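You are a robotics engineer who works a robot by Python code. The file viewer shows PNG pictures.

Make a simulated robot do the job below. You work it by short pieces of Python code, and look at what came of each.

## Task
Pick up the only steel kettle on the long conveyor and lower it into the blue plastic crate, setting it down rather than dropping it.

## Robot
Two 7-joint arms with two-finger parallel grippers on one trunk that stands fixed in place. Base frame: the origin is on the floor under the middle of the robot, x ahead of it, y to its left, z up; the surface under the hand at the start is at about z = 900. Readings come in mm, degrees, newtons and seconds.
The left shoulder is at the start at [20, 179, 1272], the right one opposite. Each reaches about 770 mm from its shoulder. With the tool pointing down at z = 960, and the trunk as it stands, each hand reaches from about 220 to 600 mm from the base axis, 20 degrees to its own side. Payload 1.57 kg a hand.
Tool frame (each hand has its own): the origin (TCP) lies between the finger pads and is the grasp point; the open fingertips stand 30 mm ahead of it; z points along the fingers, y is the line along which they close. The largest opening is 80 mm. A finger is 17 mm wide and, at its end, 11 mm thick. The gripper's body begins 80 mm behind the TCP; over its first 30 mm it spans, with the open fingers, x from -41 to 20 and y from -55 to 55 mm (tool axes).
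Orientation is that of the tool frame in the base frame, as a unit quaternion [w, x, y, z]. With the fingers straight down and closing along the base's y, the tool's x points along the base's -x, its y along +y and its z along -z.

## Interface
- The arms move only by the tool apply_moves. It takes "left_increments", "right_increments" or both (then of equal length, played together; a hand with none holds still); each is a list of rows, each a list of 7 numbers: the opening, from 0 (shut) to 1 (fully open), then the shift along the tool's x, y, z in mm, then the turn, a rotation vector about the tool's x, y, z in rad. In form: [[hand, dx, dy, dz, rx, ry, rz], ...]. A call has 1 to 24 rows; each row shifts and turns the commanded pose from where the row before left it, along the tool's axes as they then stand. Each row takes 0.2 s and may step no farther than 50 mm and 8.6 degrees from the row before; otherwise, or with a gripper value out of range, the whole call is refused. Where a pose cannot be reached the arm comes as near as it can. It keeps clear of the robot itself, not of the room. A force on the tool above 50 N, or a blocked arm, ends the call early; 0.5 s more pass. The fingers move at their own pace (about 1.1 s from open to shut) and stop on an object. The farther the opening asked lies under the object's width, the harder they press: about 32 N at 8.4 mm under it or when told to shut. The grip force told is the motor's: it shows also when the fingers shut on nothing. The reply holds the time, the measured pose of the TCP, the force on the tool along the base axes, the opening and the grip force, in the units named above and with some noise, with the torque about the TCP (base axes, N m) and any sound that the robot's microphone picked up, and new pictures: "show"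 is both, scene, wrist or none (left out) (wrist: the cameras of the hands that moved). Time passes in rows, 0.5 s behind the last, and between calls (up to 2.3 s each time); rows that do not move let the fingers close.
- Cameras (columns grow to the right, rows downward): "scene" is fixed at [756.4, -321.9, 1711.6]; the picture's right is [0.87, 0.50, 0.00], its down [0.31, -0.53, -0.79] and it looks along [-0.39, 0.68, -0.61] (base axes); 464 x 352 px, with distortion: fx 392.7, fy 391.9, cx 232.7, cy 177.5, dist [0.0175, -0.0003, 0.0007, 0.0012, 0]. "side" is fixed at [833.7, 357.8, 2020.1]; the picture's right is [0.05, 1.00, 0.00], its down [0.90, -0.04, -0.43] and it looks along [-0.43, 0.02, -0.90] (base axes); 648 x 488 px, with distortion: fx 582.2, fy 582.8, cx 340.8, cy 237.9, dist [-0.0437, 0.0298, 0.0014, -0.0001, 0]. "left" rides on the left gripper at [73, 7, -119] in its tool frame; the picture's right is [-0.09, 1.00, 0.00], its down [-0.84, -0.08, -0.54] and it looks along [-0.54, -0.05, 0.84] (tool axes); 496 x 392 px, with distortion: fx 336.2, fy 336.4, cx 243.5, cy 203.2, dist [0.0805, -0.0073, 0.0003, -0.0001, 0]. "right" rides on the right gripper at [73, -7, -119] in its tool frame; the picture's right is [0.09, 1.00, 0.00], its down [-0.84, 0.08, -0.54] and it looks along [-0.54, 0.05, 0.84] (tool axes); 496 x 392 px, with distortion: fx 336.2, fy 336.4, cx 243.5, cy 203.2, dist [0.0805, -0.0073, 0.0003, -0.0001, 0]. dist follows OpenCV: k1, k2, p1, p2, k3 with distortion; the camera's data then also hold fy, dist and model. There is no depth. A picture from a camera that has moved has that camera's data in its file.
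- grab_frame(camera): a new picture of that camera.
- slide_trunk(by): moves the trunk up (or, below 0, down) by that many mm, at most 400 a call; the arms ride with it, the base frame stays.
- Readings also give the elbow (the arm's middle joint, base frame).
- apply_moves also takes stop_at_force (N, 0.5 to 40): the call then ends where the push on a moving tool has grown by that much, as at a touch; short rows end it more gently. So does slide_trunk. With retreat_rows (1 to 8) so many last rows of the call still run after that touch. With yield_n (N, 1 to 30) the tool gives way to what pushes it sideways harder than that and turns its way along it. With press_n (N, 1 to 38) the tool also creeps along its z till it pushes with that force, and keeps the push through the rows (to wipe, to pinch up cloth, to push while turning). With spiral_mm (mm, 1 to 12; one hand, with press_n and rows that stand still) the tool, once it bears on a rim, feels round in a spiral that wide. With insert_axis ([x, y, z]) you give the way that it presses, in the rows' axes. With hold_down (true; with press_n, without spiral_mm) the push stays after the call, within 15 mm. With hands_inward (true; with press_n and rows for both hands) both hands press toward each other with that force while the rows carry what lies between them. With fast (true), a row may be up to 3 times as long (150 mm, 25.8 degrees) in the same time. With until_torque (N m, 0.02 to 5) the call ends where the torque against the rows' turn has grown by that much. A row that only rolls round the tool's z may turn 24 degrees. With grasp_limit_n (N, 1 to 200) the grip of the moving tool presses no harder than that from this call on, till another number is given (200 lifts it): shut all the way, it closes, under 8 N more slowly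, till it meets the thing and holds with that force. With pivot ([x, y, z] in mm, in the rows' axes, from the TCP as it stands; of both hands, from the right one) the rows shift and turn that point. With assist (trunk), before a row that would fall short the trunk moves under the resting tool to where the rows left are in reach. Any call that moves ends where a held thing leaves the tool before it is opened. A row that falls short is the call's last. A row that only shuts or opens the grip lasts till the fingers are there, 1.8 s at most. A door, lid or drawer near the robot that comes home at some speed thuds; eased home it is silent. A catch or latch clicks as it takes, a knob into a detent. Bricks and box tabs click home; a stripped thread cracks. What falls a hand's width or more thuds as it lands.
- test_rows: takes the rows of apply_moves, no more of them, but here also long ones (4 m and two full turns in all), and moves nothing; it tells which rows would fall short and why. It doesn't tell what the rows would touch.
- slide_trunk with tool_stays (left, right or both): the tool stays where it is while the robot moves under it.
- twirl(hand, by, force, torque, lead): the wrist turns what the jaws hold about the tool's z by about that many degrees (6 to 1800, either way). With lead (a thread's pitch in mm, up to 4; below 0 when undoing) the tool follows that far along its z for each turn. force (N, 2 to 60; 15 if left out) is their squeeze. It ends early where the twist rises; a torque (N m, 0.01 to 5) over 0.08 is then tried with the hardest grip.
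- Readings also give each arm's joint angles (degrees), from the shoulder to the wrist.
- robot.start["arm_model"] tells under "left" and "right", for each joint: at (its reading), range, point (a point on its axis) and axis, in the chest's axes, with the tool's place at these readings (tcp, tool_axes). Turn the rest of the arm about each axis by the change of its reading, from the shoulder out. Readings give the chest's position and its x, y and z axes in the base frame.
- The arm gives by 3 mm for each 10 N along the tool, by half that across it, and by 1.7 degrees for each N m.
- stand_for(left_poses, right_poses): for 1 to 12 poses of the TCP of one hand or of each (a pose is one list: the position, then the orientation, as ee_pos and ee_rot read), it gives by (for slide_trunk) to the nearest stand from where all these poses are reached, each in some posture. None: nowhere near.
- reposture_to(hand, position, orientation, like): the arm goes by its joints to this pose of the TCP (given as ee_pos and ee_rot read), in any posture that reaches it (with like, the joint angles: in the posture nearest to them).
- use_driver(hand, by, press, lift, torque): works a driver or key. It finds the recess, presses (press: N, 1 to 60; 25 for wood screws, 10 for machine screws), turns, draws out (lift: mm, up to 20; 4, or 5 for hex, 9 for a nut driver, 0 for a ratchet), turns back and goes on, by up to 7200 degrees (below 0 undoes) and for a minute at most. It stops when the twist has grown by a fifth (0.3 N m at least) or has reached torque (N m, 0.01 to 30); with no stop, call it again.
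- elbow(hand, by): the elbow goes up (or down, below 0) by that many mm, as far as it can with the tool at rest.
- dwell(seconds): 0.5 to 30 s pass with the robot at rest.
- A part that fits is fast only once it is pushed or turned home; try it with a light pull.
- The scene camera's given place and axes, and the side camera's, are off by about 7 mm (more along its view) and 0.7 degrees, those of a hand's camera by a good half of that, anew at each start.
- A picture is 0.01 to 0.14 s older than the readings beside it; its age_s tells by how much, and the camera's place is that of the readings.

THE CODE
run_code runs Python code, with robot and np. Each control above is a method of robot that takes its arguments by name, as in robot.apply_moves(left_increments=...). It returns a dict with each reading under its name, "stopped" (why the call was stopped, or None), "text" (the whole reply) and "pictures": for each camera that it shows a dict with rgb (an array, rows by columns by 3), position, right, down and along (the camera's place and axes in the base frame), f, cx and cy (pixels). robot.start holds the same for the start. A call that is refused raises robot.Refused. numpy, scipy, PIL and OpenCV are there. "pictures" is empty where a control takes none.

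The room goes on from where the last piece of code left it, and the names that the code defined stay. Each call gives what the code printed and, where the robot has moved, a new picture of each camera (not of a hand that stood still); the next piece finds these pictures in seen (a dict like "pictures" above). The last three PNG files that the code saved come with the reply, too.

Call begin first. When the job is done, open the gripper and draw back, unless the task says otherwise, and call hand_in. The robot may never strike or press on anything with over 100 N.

Request:
begin()

```text
The code runs in /workdir/runs/start0.
clock: 0.0
left_ee_pos: [333.9, 470.8, 1295.7]
left_ee_rot: [0.001, 0.0, 1.0, 0.0]
left_wrist_force: [0.2, 0.9, -0.7]
left_moment: [0.03, -0.03, 0.0]
left_width: 80.1
left_gripper_force: 0.0
left_joint angles: [-12.6, 120.6, 22.7, 72.1, 116.9, -105.6, -4.6]
left_elbow: [79.6, 423.5, 1418.7]
right_ee_pos: [394.7, 64.3, 1362.8]
right_ee_rot: [0.0, -0.001, 1.0, 0.0]
right_wrist_force: [-0.3, 0.7, 0.3]
right_moment: [-0.01, -0.01, 0.01]
right_width: 80.0
right_gripper_force: 0.1
right_joint angles: [127.0, -5.5, -85.9, 44.8, -62.2, 115.2, -122.1]
right_elbow: [249.7, -121.5, 1445.6]
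trunk travel left (down, up): [-325.0, 245.0]
chest position: [0.6, 0.2, 1271.9]
chest axes: [[1.0, 0.0, 0.0], [0.0, 1.0, 0.0], [0.0, 0.0, 1.0]]
at 0 s; pictures: scene, right, left, side
```

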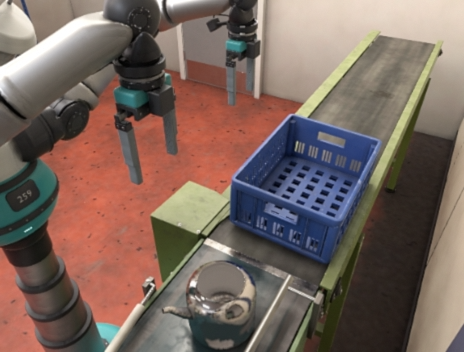

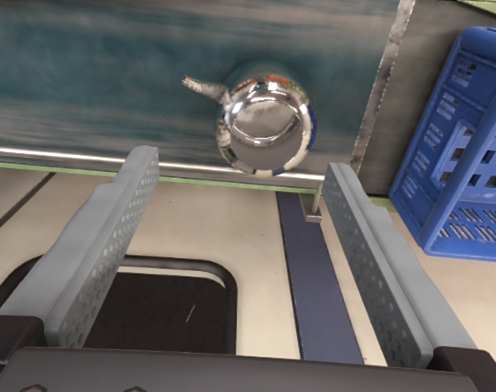

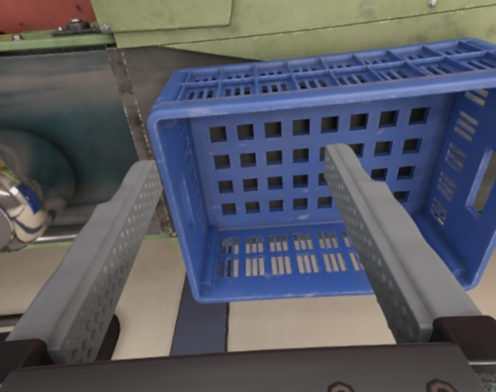

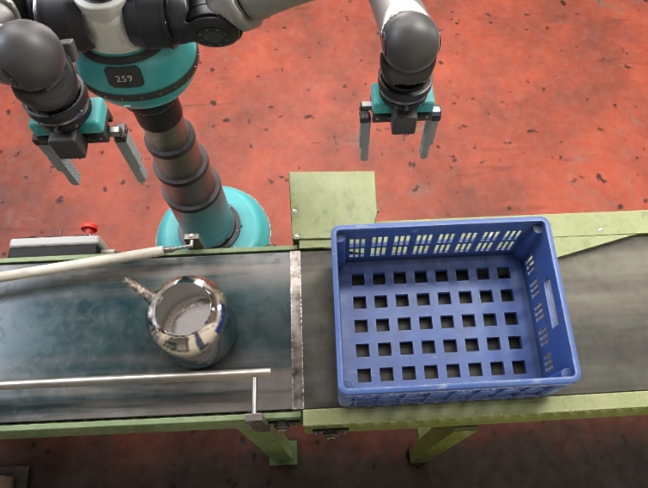

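```python
from PIL import Image
import cv2, time
print(robot.start.keys())
for k,v in robot.start['pictures'].items():
    print(k, {a:b for a,b in v.items() if a!='rgb'})
def save(rgb,name,box=None,s=3):
    im=Image.fromarray(rgb)
    if box: im=im.crop(box)
    im=im.resize((int(im.width*s),int(im.height*s)),Image.BICUBIC); im.save(name)
r=robot.grab_frame(camera='side'); print(r['text'])
save(r['pictures']['side']['rgb'],'a.png',(60,200,330,440),4)
r2=robot.grab_frame(camera='right'); print(r2['text'])
save(r2['pictures']['right']['rgb'],'b.png',(150,30,370,220),5)
r3=robot.grab_frame(camera='scene'); print(r3['text'])
save(r3['pictures']['scene']['rgb'],'c.png',(120,210,340,352),5)
```

```text
dict_keys(['stopped', 'text', 'clock', 'left_ee_pos', 'left_ee_rot', 'left_wrist_force', 'left_moment', 'left_width', 'left_gripper_force', 'left_joint angles', 'left_elbow', 'right_ee_pos', 'right_ee_rot', 'right_wrist_force', 'right_moment', 'right_width', 'right_gripper_force', 'right_joint angles', 'right_elbow', 'trunk travel left (down, up)', 'chest position', 'chest axes', 'pictures', 'arm_model'])
scene {'position': array([ 756.4, -321.9, 1711.6]), 'right': array([0.8672, 0.498 , 0.    ]), 'down': array([ 0.3059, -0.5326, -0.7891]), 'along': array([-0.393 ,  0.6843, -0.6142]), 'f': 392.7, 'cx': 232.7, 'cy': 177.5, 'fy': 391.9, 'dist': array([ 0.0175, -0.0003,  0.0007,  0.0012,  0.    ]), 'model': 'radial', 'age_s': 0.089}
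right {'position': array([ 323. ,   57.4, 1482.6]), 'right': array([-9.130e-02,  9.958e-01, -8.000e-04]), 'down': array([0.8367, 0.0772, 0.5422]), 'along': array([ 0.54  ,  0.0489, -0.8402]), 'f': 336.2, 'cx': 243.5, 'cy': 203.2, 'fy': 336.4, 'dist': array([ 0.0805, -0.0073,  0.0003, -0.0001,  0.    ]), 'model': 'radial', 'age_s': 0.036}
left {'position': array([ 259.6,  477.3, 1414.7]), 'right': array([9.110e-02, 9.959e-01, 4.000e-04]), 'down': array([ 0.8368, -0.0768,  0.542 ]), 'along': array([ 0.5398, -0.0489, -0.8404]), 'f': 336.2, 'cx': 243.5, 'cy': 203.2, 'fy': 336.4, 'dist': array([ 0.0805, -0.0073,  0.0003, -0.0001,  0.    ]), 'model': 'radial', 'age_s': 0.031}
side {'position': array([ 833.7,  357.8, 2020.1]), 'right': array([0.0485, 0.9988, 0.    ]), 'down': array([ 0.9004, -0.0437, -0.4328]), 'along': array([-0.4323,  0.021 , -0.9015]), 'f': 582.2, 'cx': 340.8, 'cy': 237.9, 'fy': 582.8, 'dist': array([-0.0437,  0.0298,  0.0014, -0.0001,  0.    ]), 'model': 'radial', 'age_s': 0.079}
taken
taken
taken
at 0 s; pictures: a.png, b.png, c.png
```

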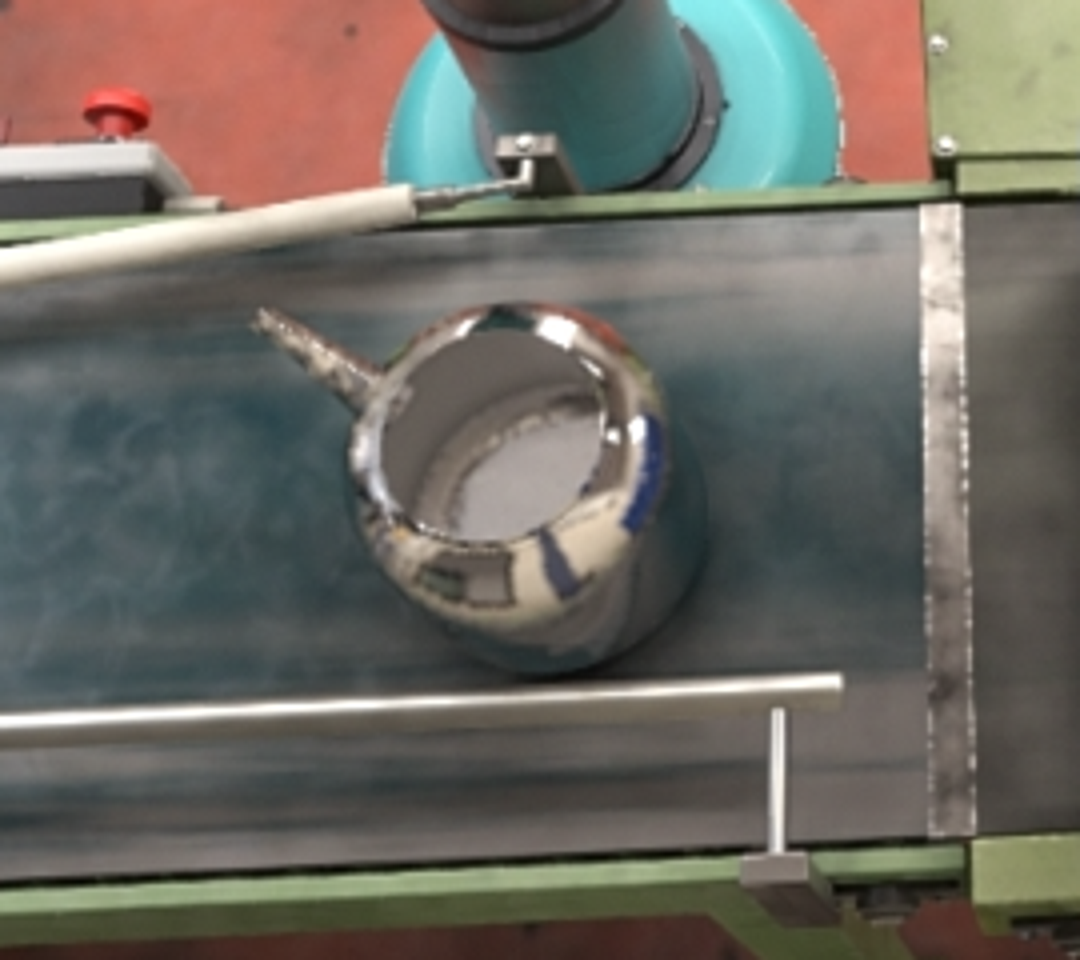

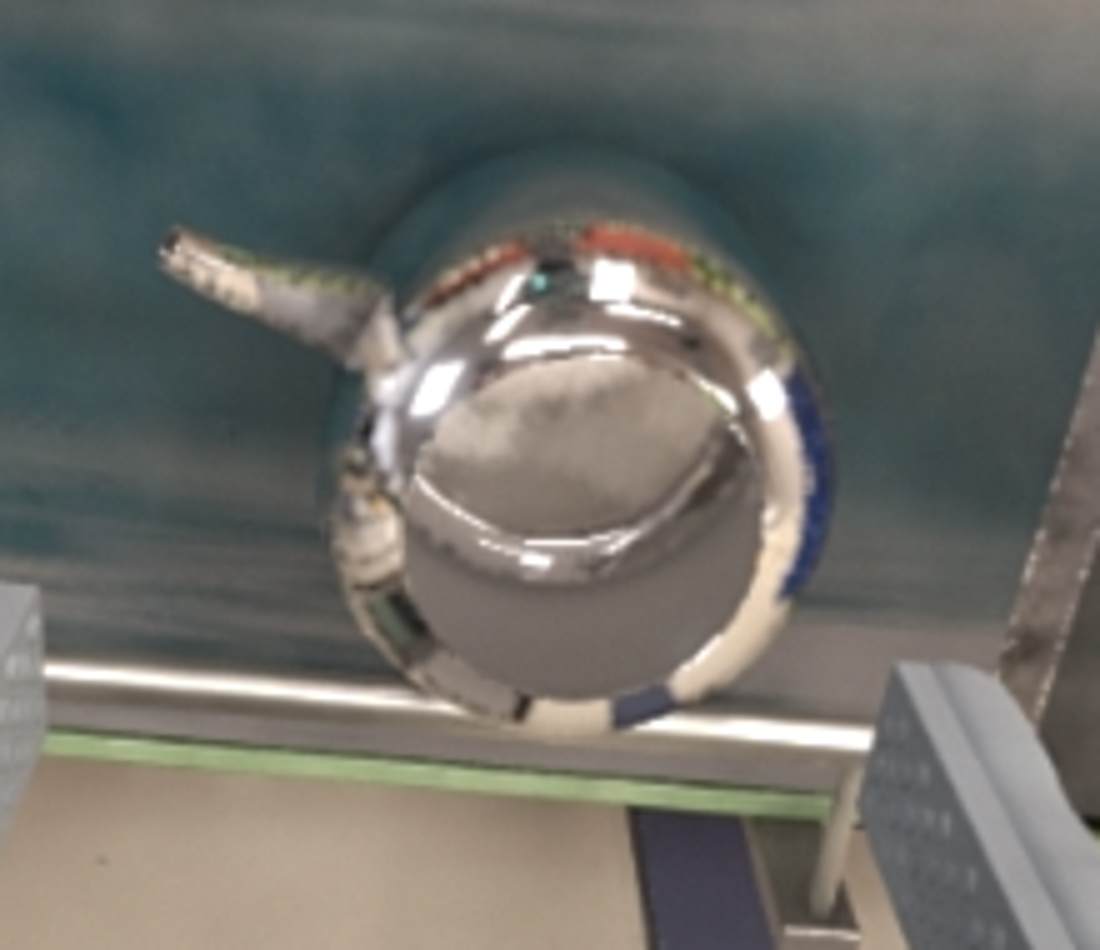

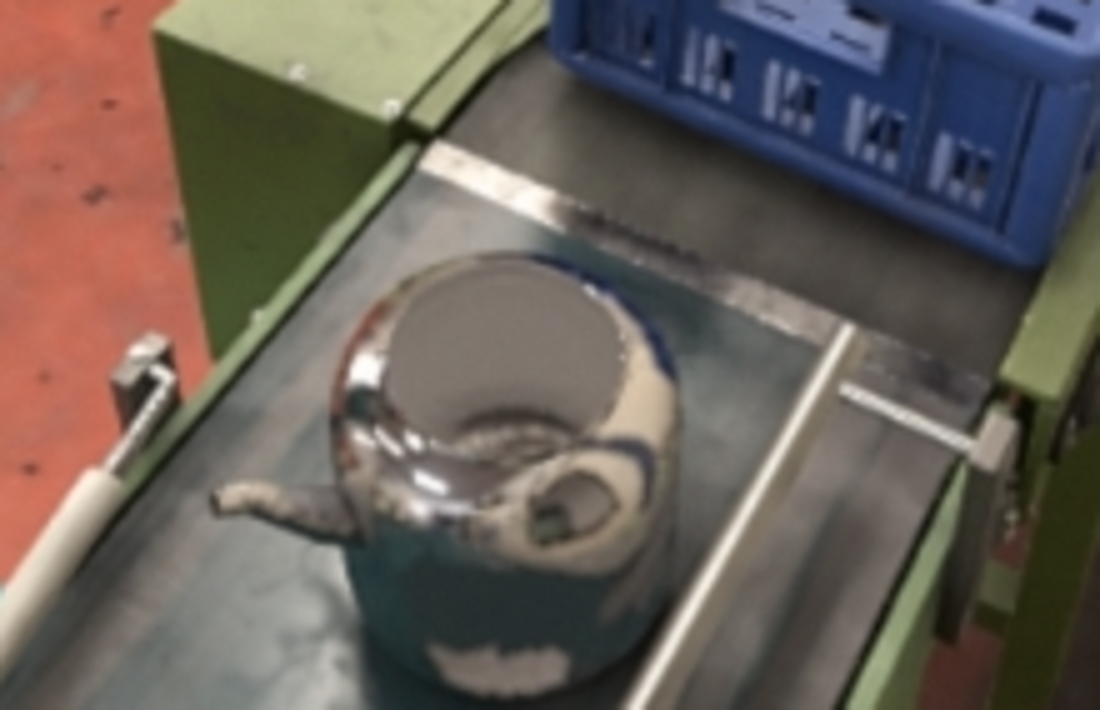

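```python
from scipy.spatial.transform import Rotation as Ro
from scipy.optimize import least_squares
def K(p): return np.array([[p['f'],0,p['cx']],[0,p.get('fy',p['f']),p['cy']],[0,0,1]])
def ray(p,u,v):
    x,y=cv2.undistortPoints(np.array([[[u,v]]],float),K(p),np.array(p['dist'],float))[0,0]
    d=x*np.array(p['right'])+y*np.array(p['down'])+np.array(p['along']); return np.array(p['position'],float),d/np.linalg.norm(d)
def proj(p,X):
    X=np.atleast_2d(X)-p['position']; c=np.stack([X@p['right'],X@p['down'],X@p['along']],1)
    return cv2.projectPoints(c.astype(float),np.zeros(3),np.zeros(3),K(p),np.array(p['dist'],float))[0][:,0]
def onz(p,u,v,z):
    o,d=ray(p,u,v); return o+d*(z-o[2])/d[2]
def tri(*obs):
    A=np.zeros((3,3));b=np.zeros(3);R=[]
    for p,u,v in obs:
        o,d=ray(p,u,v);M=np.eye(3)-np.outer(d,d);A+=M;b+=M@o;R.append((o,M))
    X=np.linalg.solve(A,b);return X.round(1),[round(np.linalg.norm(M@(X-o)),1) for o,M in R]
P0=robot.start['pictures']; S,C,Rr,L=P0['side'],P0['scene'],P0['right'],P0['left']
sd=lambda u,v:(S,60+u/4-.5,200+v/4-.5)
rt=lambda u,v:(Rr,150+u/5-.5,30+v/5-.5)
sc=lambda u,v:(C,120+u/5-.5,210+v/5-.5)
print('spout',tri(sd(258,318),rt(168,245),sc(218,500)))
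print('rim c',tri(sd(493,435),rt(583,525),sc(505,360)))
print('strip near',tri(sd(940,205),sc(430,155)))
print('strip far',tri(sd(950,835),sc(990,400)))
print('rail end',tri(sd(842,686),sc(848,328)))
print('crate corners',tri((S,334,228),(C,233,181)),tri((S,341,394),(C,341,226)),tri((S,547,218),(C,293,115)),tri((S,578,378),(C,381,141)))
save(L['rgb'],'a.png',None,2); save(C['rgb'],'b.png',None,2.5);save(S['rgb'],'c.png',(300,190,620,440),3.5)
```

```text
spout (array([ 427.7,   -9.7, 1052.7]), [np.float64(4.9), np.float64(2.8), np.float64(3.4)])
rim c (array([ 488.4,  100. , 1053.1]), [np.float64(4.5), np.float64(2.8), np.float64(2.9)])
strip near (array([324.7, 285.3, 913.4]), [np.float64(3.0), np.float64(3.0)])
strip far (array([645.8, 285.6, 914.3]), [np.float64(2.8), np.float64(2.8)])
rail end (array([586.6, 242.2, 977.2]), [np.float64(4.9), np.float64(4.9)])
crate corners (array([ 361.8,  368.3, 1080.6]), [np.float64(0.9), np.float64(0.9)]) (array([ 652.1,  366.9, 1062.4]), [np.float64(2.2), np.float64(2.2)]) (array([ 364.1,  755. , 1089.1]), [np.float64(1.0), np.float64(1.0)]) (array([ 648.8,  750.6, 1081.2]), [np.float64(3.3), np.float64(3.3)])
at 0 s; pictures: a.png, b.png, c.png
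```

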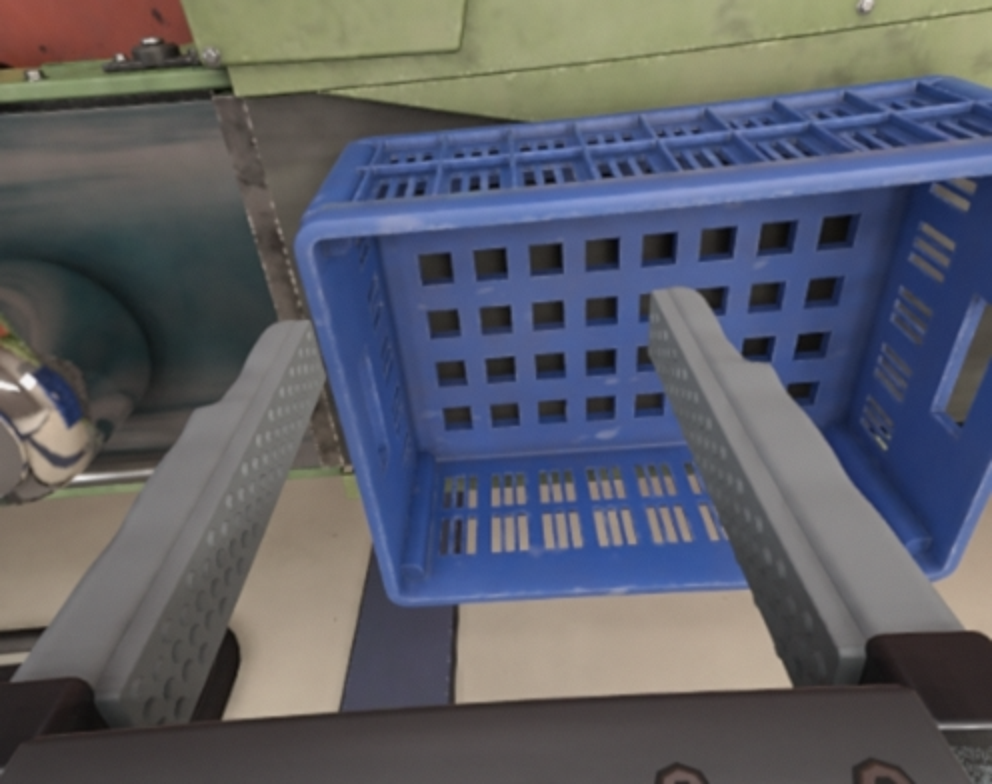

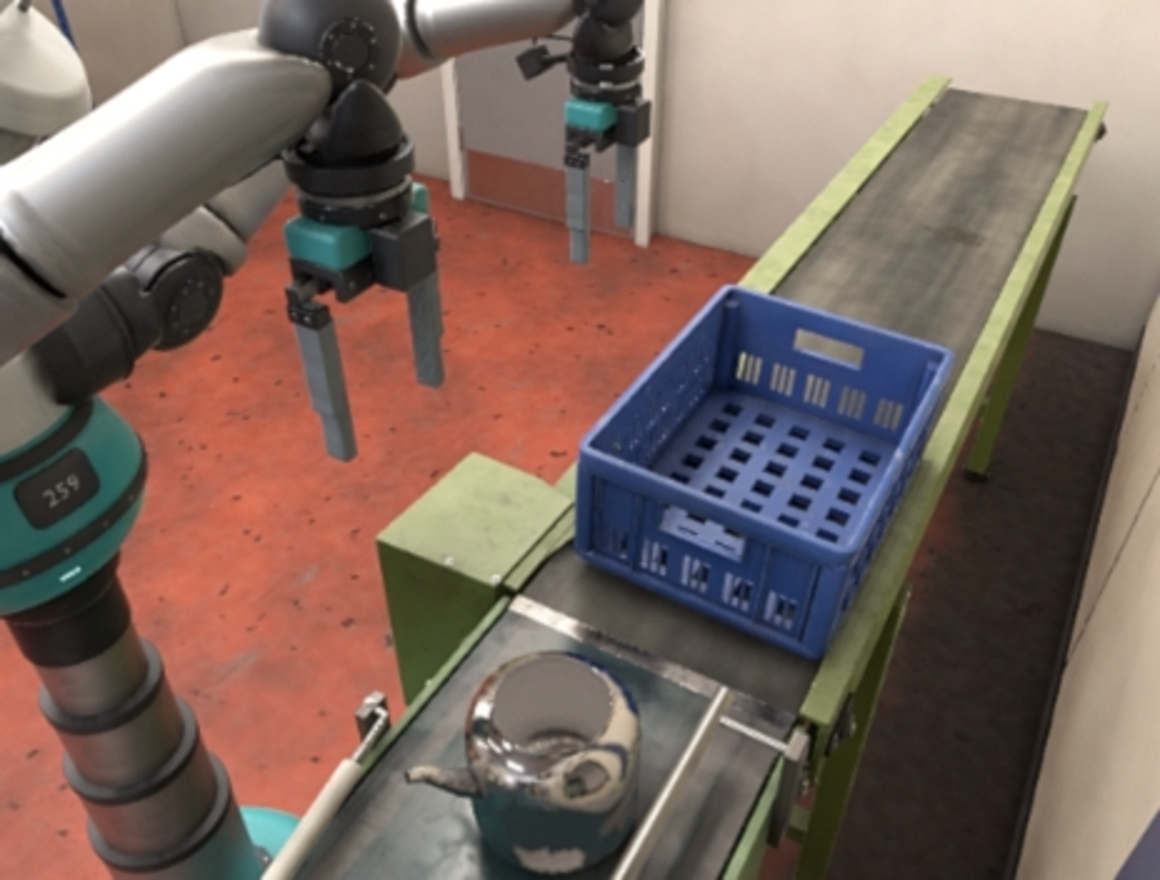

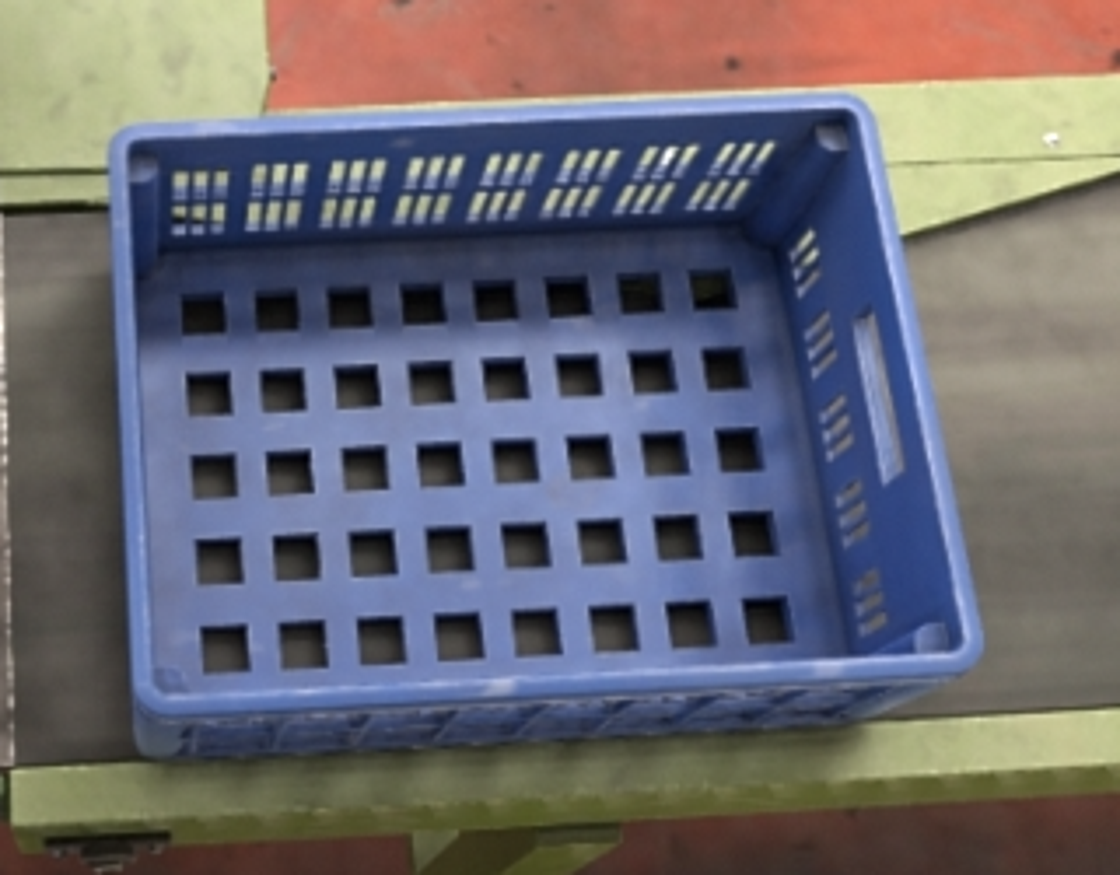

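```python
r=robot.dwell(seconds=0.5); print(r['text'])
p=robot.grab_frame(camera='side')['pictures']['side']
d=np.abs(p['rgb'].astype(int)-S['rgb'].astype(int)).sum(2); print(d.mean(), (d>60).sum())
```

```text
clock: 0.5
left_ee_pos: [333.9, 470.8, 1295.8]
left_ee_rot: [0.001, 0.0, 1.0, 0.0]
left_wrist_force: [-0.2, -0.3, -0.1]
left_mean force: [0.03, -0.26, -0.07]
left_moment: [-0.05, -0.02, -0.01]
left_width: 80.1
left_gripper_force: 0.1
left_joint angles: [-12.6, 120.6, 22.7, 72.1, 116.9, -105.6, -4.6]
left_elbow: [79.6, 423.5, 1418.7]
right_ee_pos: [394.8, 64.3, 1362.7]
right_ee_rot: [0.0, -0.001, 1.0, 0.0]
right_wrist_force: [-0.4, 0.9, -0.1]
right_mean force: [-0.28, -0.45, 0.05]
right_moment: [0.0, 0.0, 0.0]
right_width: 80.0
right_gripper_force: 0.0
right_joint angles: [127.0, -5.4, -85.9, 44.8, -62.2, 115.2, -122.1]
right_elbow: [249.7, -121.5, 1445.6]
trunk travel left (down, up): [-325.0, 245.0]
chest position: [0.6, 0.2, 1271.9]
chest axes: [[1.0, 0.0, 0.0], [0.0, 1.0, 0.0], [0.0, 0.0, 1.0]]
2.6101908773527627 18
at 1 s; pictures: scene, side
```

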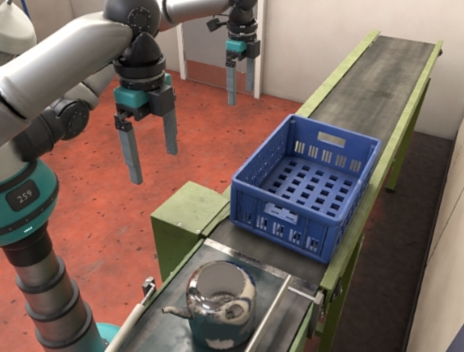

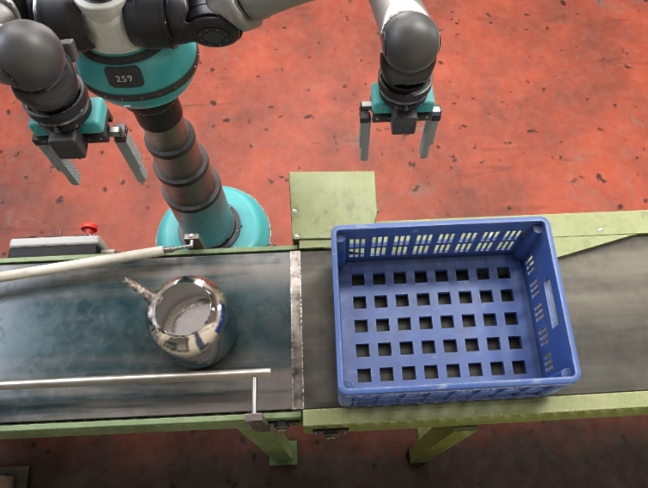

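```python
last=r
def q2R(q): return Ro.from_quat([q[1],q[2],q[3],q[0]]).as_matrix()
def R2q(R):
    q=Ro.from_matrix(R).as_quat(); return [float(q[3]),float(q[0]),float(q[1]),float(q[2])]
def pose(h,r=None):
    r=r or last; return np.array(r[h+'_ee_pos'],float),q2R(r[h+'_ee_rot'])
def rows_to(p0,R0,p1,R1,g,step=30,ang=6,n=None):
    rv=Ro.from_matrix(R0.T@R1).as_rotvec(); p1=np.array(p1,float)
    n=n or max(1,int(np.ceil(max(np.linalg.norm(p1-p0)/step,np.degrees(np.linalg.norm(rv))/ang))))
    out=[];R=R0.copy()
    for i in range(n):
        out.append([float(g),*map(float,R.T@(p1-p0)/n),*map(float,rv/n)]); R=R@Ro.from_rotvec(rv/n).as_matrix()
    return out
def brief(r,h):
    print(h,'t',r['clock'],'stop',r['stopped'],'pos',r[h+'_ee_pos'],'rot',r[h+'_ee_rot'],'F',r[h+'_wrist_force'],'Fm',r.get(h+'_mean force'),'M',r[h+'_moment'],'w',r[h+'_width'],'gf',r[h+'_gripper_force'],'elb',r[h+'_elbow'],'J',r[h+'_joint angles'],'chest z',r['chest position'][2])
    for l in r['text'].split('\n'):
        if not (l.startswith(('left_','right_','clock','chest','trunk'))): print('  >',l)
def go(h,p1,R1=None,g=1,step=30,ang=6,**kw):
    global last
    p0,R0=pose(h); R1=R0 if R1 is None else R1
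    rows=rows_to(p0,R0,p1,R1,g,step,ang)
    for i in range(0,len(rows),24):
        last=robot.apply_moves(**{h+'_increments':rows[i:i+24]},**kw)
        if last['stopped']: break
    brief(last,h); return last
def test(h,*wps):
    p0,R0=pose(h);rows=[]
    for p1,R1 in wps:
        rows+=rows_to(p0,R0,p1,R1,1,n=1);p0,R0=np.array(p1,float),R1
    t=robot.test_rows(**{h+'_increments':rows});print(t['text']);return t
DOWN=np.diag([-1.,1,-1])
def Rz(a): return Ro.from_euler('z',a,degrees=True).as_matrix()
def Rx(a): return Ro.from_euler('x',a,degrees=True).as_matrix()
def Ry(a): return Ro.from_euler('y',a,degrees=True).as_matrix()
print(robot.start['arm_model'])
# right hand: yaw so that camera looks toward +y, tilt forward
Rv=Rz(80)@Ry(-30)@DOWN
print(Rv.round(2), Rv@np.array([-.54,.05,.84]))
test('right',([430,-200,1300],Rz(40)@DOWN),([450,-180,1130],Rv))
```

```text
{'left': {'at': [-12.58, 120.62, 22.68, 72.08, 116.86, -105.65, -4.62], 'range': [[-66.0, 170.0], [-23.0, 147.0], [-147.0, 147.0], [2.0, 144.0], [-164.0, 164.0], [-115.0, 115.0], [-172.0, 172.0]], 'point': [[20.0, 113.2, 0.0], [20.0, 179.2, 0.0], [29.7, 254.4, 43.4], [79.9, 424.3, 148.2], [156.9, 455.8, 183.8], [332.3, 470.1, 233.1], [332.4, 470.1, 178.1]], 'axis': [[0.0, -1.0, 0.0], [0.976, 0.0, -0.2178], [-0.111, -0.8606, -0.4971], [0.2034, 0.47, -0.8589], [-0.9597, -0.0779, -0.2699], [0.0809, -0.9967, -0.0001], [-0.0002, -0.0001, 1.0]], 'slides': [False, False, False, False, False, False, False], 'tcp': [332.4, 470.1, 23.1], 'tool_axes': [[-1.0, -0.0003, -0.0002], [-0.0003, 1.0, 0.0001], [0.0002, 0.0001, -1.0]]}, 'right': {'at': [127.05, -5.45, -85.92, 44.79, -62.2, 115.16, -122.08], 'range': [[-66.0, 170.0], [-23.0, 147.0], [-147.0, 147.0], [2.0, 144.0], [-164.0, 164.0], [-115.0, 115.0], [-172.0, 172.0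]], 'point': [[20.0, -113.2, 0.0], [20.0, -179.2, 0.0], [89.4, -170.9, 52.4], [248.0, -123.4, 174.6], [307.6, -75.5, 223.2], [395.4, 64.7, 301.0], [395.4, 64.7, 246.0]], 'axis': [[0.0, -1.0, 0.0], [0.6025, 0.0, -0.7981], [0.7945, 0.095, 0.5998], [-0.5956, -0.0709, 0.8002], [0.4804, 0.767, 0.4254], [-0.8473, 0.5311, -0.0007], [0.0008, -0.0002, -1.0]], 'slides': [False, False, False, False, False, False, False], 'tcp': [395.5, 64.6, 91.0], 'tool_axes': [[-1.0, 0.0, -0.0008], [0.0, 1.0, -0.0002], [0.0008, -0.0002, -1.0]]}}
[[-0.15 -0.98  0.09]
 [-0.85  0.17  0.49]
 [-0.5   0.   -0.87]] [ 0.10489906  0.88285067 -0.45746134]
right hand would fall short: row 1, 2 (row 1: joint 6, 7 at its end (1 is at the shoulder); short by 18.0 mm and 3.0 degrees; another posture of the arm reaches the last pose; with assist the robot looks for a place from which the rows are in reach)
at 1 s; pictures: scene, side
```

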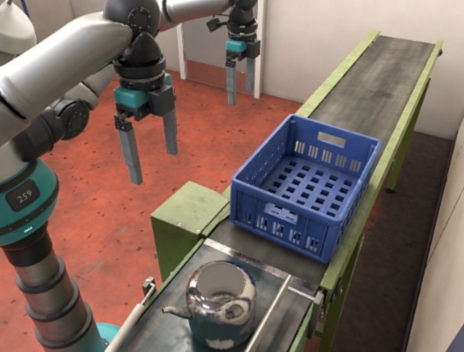

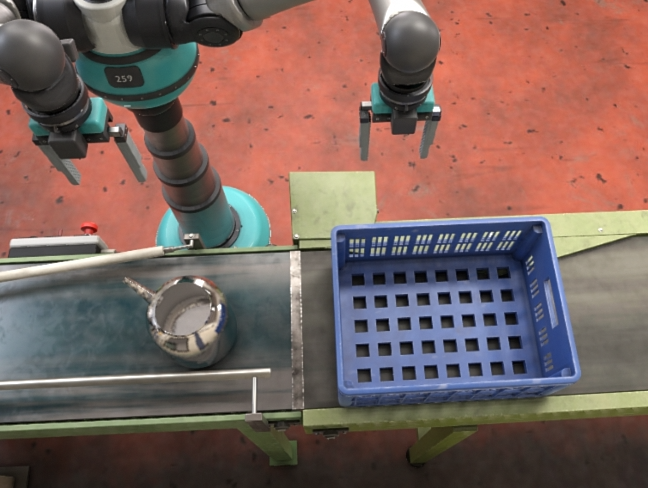

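```python
AM=robot.start['arm_model']
def fk(h,q,cz=None):
    m=AM[h]; cz=last['chest position'][2] if cz is None else cz
    R=np.eye(3);t=np.zeros(3);pts=[]
    for a0,a,p,ax in zip(m['at'],q,m['point'],m['axis']):
        p=np.array(p);ax=np.array(ax)/np.linalg.norm(ax);pts.append(R@p+t)
        Rj=Ro.from_rotvec(ax*np.radians(a-a0)).as_matrix()
        t=R@(p-Rj@p)+t;R=R@Rj
    off=np.array([0.6,0.2,cz])
    return R@np.array(m['tcp'])+t+off,R@np.array(m['tool_axes']).T,np.array(pts)+off
def ik(h,p,R,q0,cz=None,w=0.02):
    rg=np.array(AM[h]['range']);mid=rg.mean(1);half=(rg[:,1]-rg[:,0])/2
    def f(q):
        a,B,_=fk(h,q,cz);return np.r_[a-p,300*Ro.from_matrix(B.T@R).as_rotvec(),w*30*((q-mid)/half)**3]
    s=least_squares(f,np.clip(q0,rg[:,0]+1,rg[:,1]-1),bounds=(rg[:,0],rg[:,1]))
    return s.x,np.linalg.norm(s.fun[:6])
def iks(h,p,R,cz=None,n=12):
    rg=np.array(AM[h]['range']);out=[];rs=np.random.RandomState(0)
    for i in range(n):
        q,e=ik(h,np.array(p,float),R,rs.uniform(rg[:,0],rg[:,1]),cz)
        if e<1 and not any(np.abs(q-o).max()<10 for o in out): out.append(q)
    for q in out: print(q.round(0),'margin',np.minimum(q-rg[:,0],rg[:,1]-q).min().round(0),'elbow',fk(h,q,cz)[2][3].round(0))
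    return out
test('right',([380,-220,1300],DOWN))
go('right',[380,-220,1300],DOWN)
iks('right',[450,-180,1130],Rv)
```

```text
every row is in reach
right t 3.0 stop None pos [379.4, -220.5, 1298.7] rot [0.001, -0.002, 1.0, 0.0] F [0.1, -0.1, -0.3] Fm None M [-0.02, 0.03, 0.0] w 80.0 gf 0.0 elb [178.3, -375.6, 1414.7] J [134.7, 47.8, -106.6, 91.0, -60.0, 106.7, -136.8] chest z 1271.4
  > right joints allow a turn about the tool's z of: [320.0, -40.0]
[ 96.  59. -90.  93. -65.  73. 132.] margin 40.0 elbow [ 195. -413. 1289.]
[129. -15. 140.  93.  71.  79.  43.] margin 7.0 elbow [ 256. -120. 1435.]
[ 85.  58. -75.  93. 109. -80. -45.] margin 35.0 elbow [ 199. -411. 1262.]
[ 129.  -16.  140.   93. -109.  -80. -137.] margin 7.0 elbow [ 256. -118. 1434.]
at 3 s; pictures: scene, right, side
```

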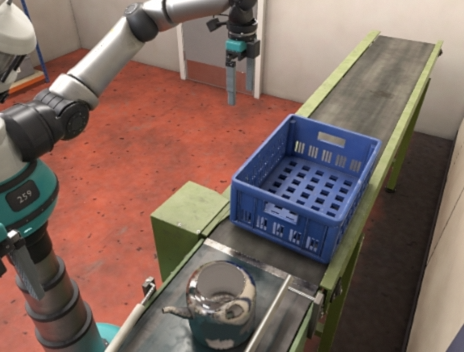

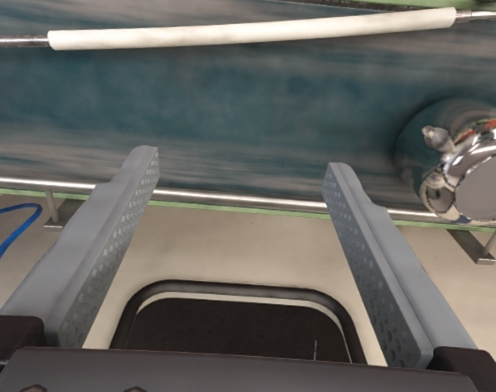

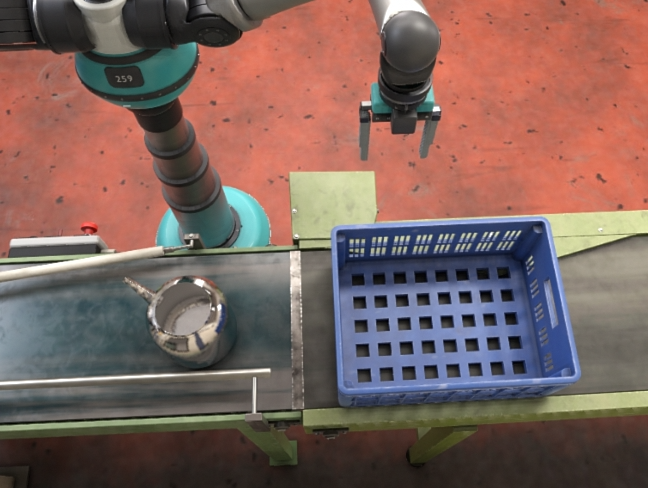

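```python
PR1=seen['right']
def lookpose(h,cam,target,roll):
    # tool orientation so that the target lies ~15 deg above the picture's middle
    d=np.array(target,float)-cam;d/=np.linalg.norm(d)
    t=np.array([-np.sin(np.radians(17)),0,np.cos(np.radians(17))])
    up=np.array([0,0,1.]);u=up-d*(up@d);u/=np.linalg.norm(u)
    tu=np.array([np.cos(np.radians(17)),0,np.sin(np.radians(17))])
    A=np.stack([d,u,np.cross(d,u)],1);B=np.stack([t,tu,np.cross(t,tu)],1)
    R=Ro.from_rotvec(d*np.radians(roll)).as_matrix()@A@B.T
    c=np.array([73,7 if h=='left' else -7,-119.])
    return np.array(cam)-R@c,R
q0=np.array(last['right_joint angles'])
for cam in ([480,-260,1130],[400,-260,1130]):
  for roll in (0,45,90,135,180,-45,-90,-135):
    p,R=lookpose('right',np.array(cam,float),[488,100,1010],roll)
    q,e=ik('right',p,R,q0)
    print(cam,roll,p.round(0),q.round(0),round(e,1),fk('right',q)[2][[3,5]].round(0).tolist())
```

```text
[480, -260, 1130] 0 [ 490. -143. 1054.] [  55.   38.  -63.   45.  -22.   85. -106.] 0.0 [[228.0, -340.0, 1143.0], [485.0, -353.0, 1059.0]]
[480, -260, 1130] 45 [ 463. -141. 1059.] [ 41.  54. -54.  79. -25.  58. -56.] 0.0 [[158.0, -402.0, 1141.0], [415.0, -344.0, 1081.0]]
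[480, -260, 1130] 90 [ 448. -133. 1081.] [ 127.   44. -147.   98. -164.  -31. -172.] 168.1 [[212.0, -369.0, 1384.0], [424.0, -256.0, 1259.0]]
[480, -260, 1130] 135 [ 453. -125. 1106.] [ 118.   50. -147.   97. -164.  -37. -163.] 17.0 [[205.0, -394.0, 1344.0], [411.0, -297.0, 1198.0]]
[480, -260, 1130] 180 [ 476. -121. 1120.] [ 114.   36. -147.   74. -164.  -60. -111.] 34.4 [[253.0, -339.0, 1347.0], [487.0, -290.0, 1220.0]]
[480, -260, 1130] -45 [ 512. -139. 1068.] [  70.   22.  -81.   12.  -18.  107. -153.] 18.1 [[286.0, -263.0, 1181.0], [531.0, -340.0, 1098.0]]
[480, -260, 1130] -90 [ 518. -130. 1094.] [  60.   18.   -9.   39.  -90.  114. -172.] 33.0 [[276.0, -265.0, 1158.0], [541.0, -316.0, 1172.0]]
[480, -260, 1130] -135 [ 503. -123. 1115.] [  49.   21.   -6.   86.  -90.  112. -172.] 111.6 [[244.0, -279.0, 1112.0], [459.0, -269.0, 1276.0]]
[400, -260, 1130] 0 [ 435. -147. 1055.] [ 22.  49. -29.  83. -36.  63. -94.] 0.0 [[120.0, -390.0, 1095.0], [385.0, -351.0, 1058.0]]
[400, -260, 1130] 45 [ 409. -139. 1060.] [ 14.  64. -35. 106. -25.  35. -57.] 0.0 [[78.0, -434.0, 1141.0], [318.0, -328.0, 1081.0]]
[400, -260, 1130] 90 [ 396. -129. 1082.] [ 135.   50. -147.  130. -164.    9. -172.] 154.2 [[180.0, -391.0, 1396.0], [309.0, -197.0, 1259.0]]
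[400, -260, 1130] 135 [ 403. -122. 1107.] [ 122.   64. -147.  121. -164.  -10. -164.] 24.9 [[152.0, -435.0, 1326.0], [321.0, -273.0, 1190.0]]
[400, -260, 1130] 180 [ 426. -123. 1122.] [ 126.   55. -147.  126. -105.    2. -172.] 92.1 [[178.0, -410.0, 1357.0], [316.0, -226.0, 1216.0]]
[400, -260, 1130] -45 [ 458. -148. 1070.] [  39.   42.  -34.   66.  -44.   82. -132.] 0.0 [[182.0, -363.0, 1111.0], [452.0, -357.0, 1090.0]]
[400, -260, 1130] -90 [ 465. -141. 1095.] [  47.   39.  -30.   66.  -59.   91. -164.] 0.0 [[211.0, -349.0, 1129.0], [479.0, -341.0, 1157.0]]
[400, -260, 1130] -135 [ 452. -131. 1117.] [  39.   25.   -2.   97.  -90.  106. -172.] 54.1 [[208.0, -303.0, 1084.0], [419.0, -293.0, 1252.0]]
at 3 s; pictures: none, as the robot has not moved
```

```python
p,R=lookpose('right',np.array([420,-270,1165.]),[488,100,1010],-45)
q,e=ik('right',p,R,q0);print(p,q,e,fk('right',q)[2].round(0))
t=test('right',(p,R))
if 'every row' in t['text']:
    go('right',p,R)
    pp=robot.grab_frame(camera='right')['pictures']['right'];PR2=pp
    u,v=proj(pp,[488,100,1000])[0];save(pp['rgb'],'a.png',(int(u-110),int(v-100),int(u+110),int(v+100)),5)
```

```text
[ 470.44365523 -159.8987243  1095.19923542] [  52.2123948    44.8763791   -47.09768192   60.43120238  -39.04854198
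   85.6157977  -132.0931548 ] 0.0011616605118311303 [[  21. -113. 1271.]
 [  21. -179. 1271.]
 [  70. -241. 1233.]
 [ 207. -370. 1151.]
 [ 295. -385. 1136.]
 [ 477. -367. 1132.]
 [ 475. -312. 1122.]]
every row is in reach
right t 6.6 stop None pos [470.9, -159.2, 1095.5] rot [-0.272, 0.306, 0.701, 0.584] F [0.9, 0.1, 0.0] Fm None M [0.02, 0.02, 0.03] w 80.0 gf 0.1 elb [223.4, -387.5, 1217.9] J [76.6, 50.4, -97.1, 60.6, -5.3, 78.2, -149.4] chest z 1272.0
  > right joints allow a turn about the tool's z of: [340.0, -30.0]
at 7 s; pictures: scene, right, side, a.png
```

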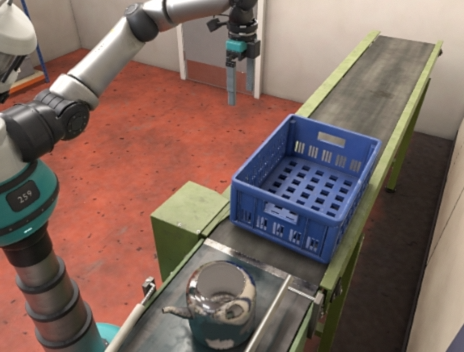

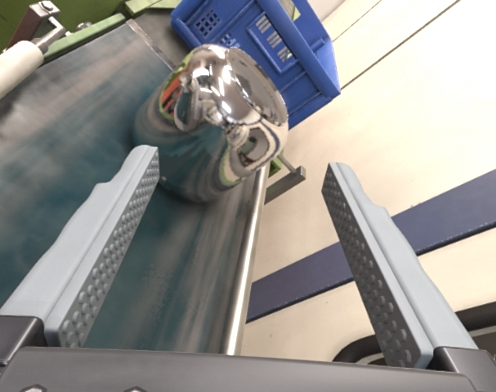

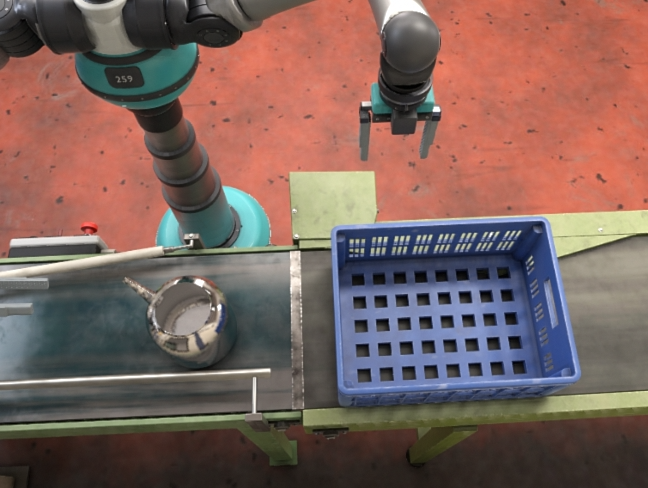

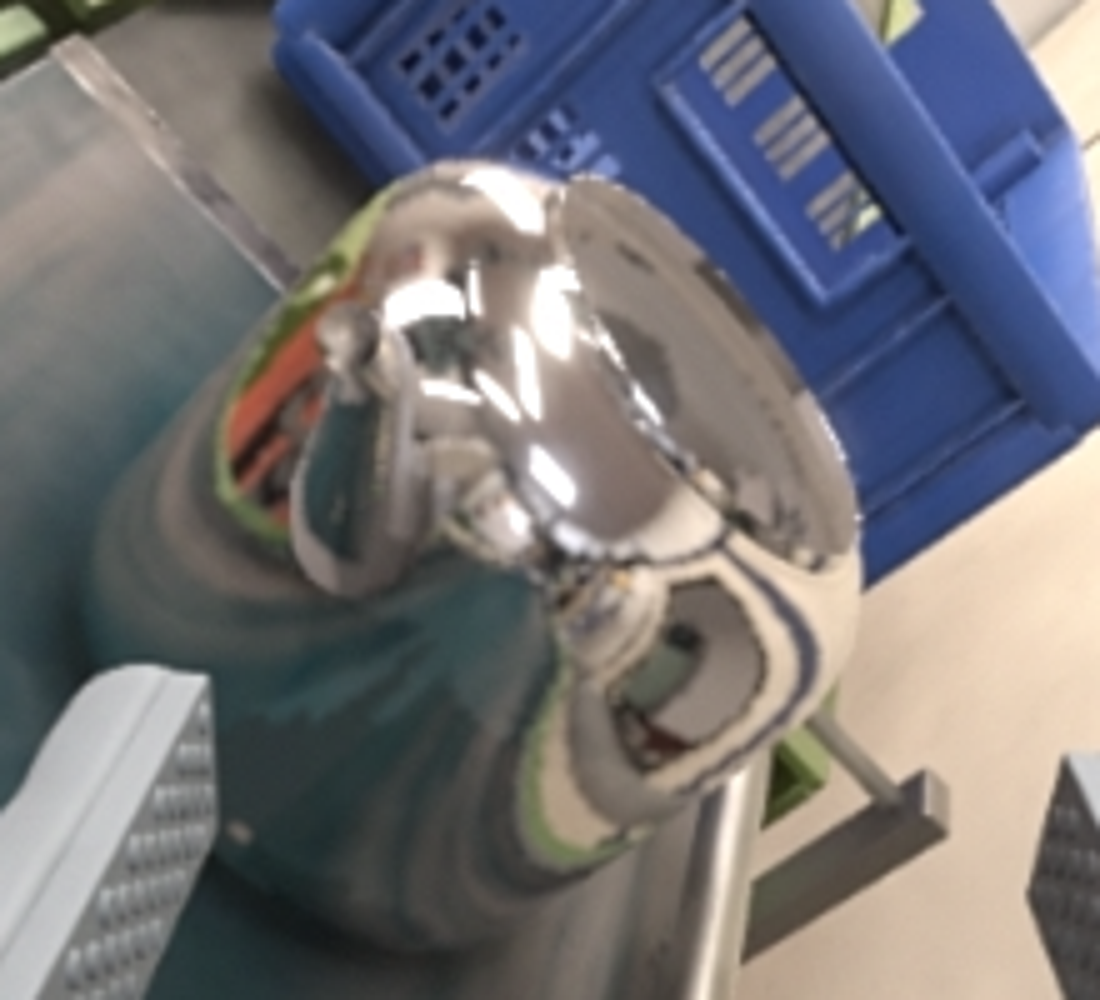

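```python
u0,v0=int(u-110),int(v-100)
r2_=lambda a,b:(PR2,u0+a/5-.5,v0+b/5-.5)
rimR=[rt(*a) for a in [(405,540),(420,455),(500,375),(600,353),(700,385),(760,470),(765,530),(720,630),(660,685),(590,698),(500,680),(430,610)]]
rimS=[sd(*a) for a in [(382,450),(410,380),(480,333),(540,335),(595,380),(606,430),(575,495),(510,538),(460,542),(400,505)]]
rimR2=[r2_(*a) for a in [(570,185),(560,240),(590,320),(650,420),(720,500),(800,565),(845,560),(858,515),(820,410),(740,300),(650,210),(600,180)]]
def fitrim(obs):
    def f(x): return [np.linalg.norm(onz(p,a,b,x[2])[:2]-x[:2])-x[3] for p,a,b in obs]
    s=least_squares(f,[488,100,1053,50]);return s.x.round(1),np.std(s.fun).round(2)
print(fitrim(rimR+rimR2),fitrim(rimR+rimR2+rimS),fitrim(rimR+rimS))
def circ(c,r,z): 
    a=np.linspace(0,2*np.pi,90);return np.stack([c[0]+r*np.cos(a),c[1]+r*np.sin(a),np.full_like(a,z)],1)
def overlay(p,curves,box,s,name):
    im=np.array(Image.fromarray(p['rgb']).crop(box).resize((int((box[2]-box[0])*s),int((box[3]-box[1])*s)),Image.BICUBIC))
    for X,col in curves:
        uv=(proj(p,X)+.5-np.array(box[:2]))*s
        cv2.polylines(im,[uv.round().astype(np.int32)],False,col,1,cv2.LINE_AA)
    Image.fromarray(im).save(name)
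x,_=fitrim(rimR+rimR2);c=x[:2]
cur=[(circ(c,x[3],x[2]),(255,0,0)),(circ(c,66,x[2]-15),(0,255,0)),(circ(c,73,x[2]-35),(255,255,0)),(circ(c,76,x[2]-75),(0,255,255)),(circ(c,76,915),(255,0,255))]
overlay(PR2,cur,(u0,v0,u0+220,v0+200),5,'a.png');overlay(Rr,cur,(150,30,370,220),5,'b.png');overlay(PR1,cur,(370,60,496,250),5,'c.png')
```

```text
(array([ 491.7,  103.8, 1048.3,   50.1]), np.float64(1.55)) (array([ 491.1,  100.6, 1049.4,   49.5]), np.float64(2.32)) (array([ 491.1,  101.2, 1053.8,   48.5]), np.float64(2.07))
at 7 s; pictures: a.png, b.png, c.png
```

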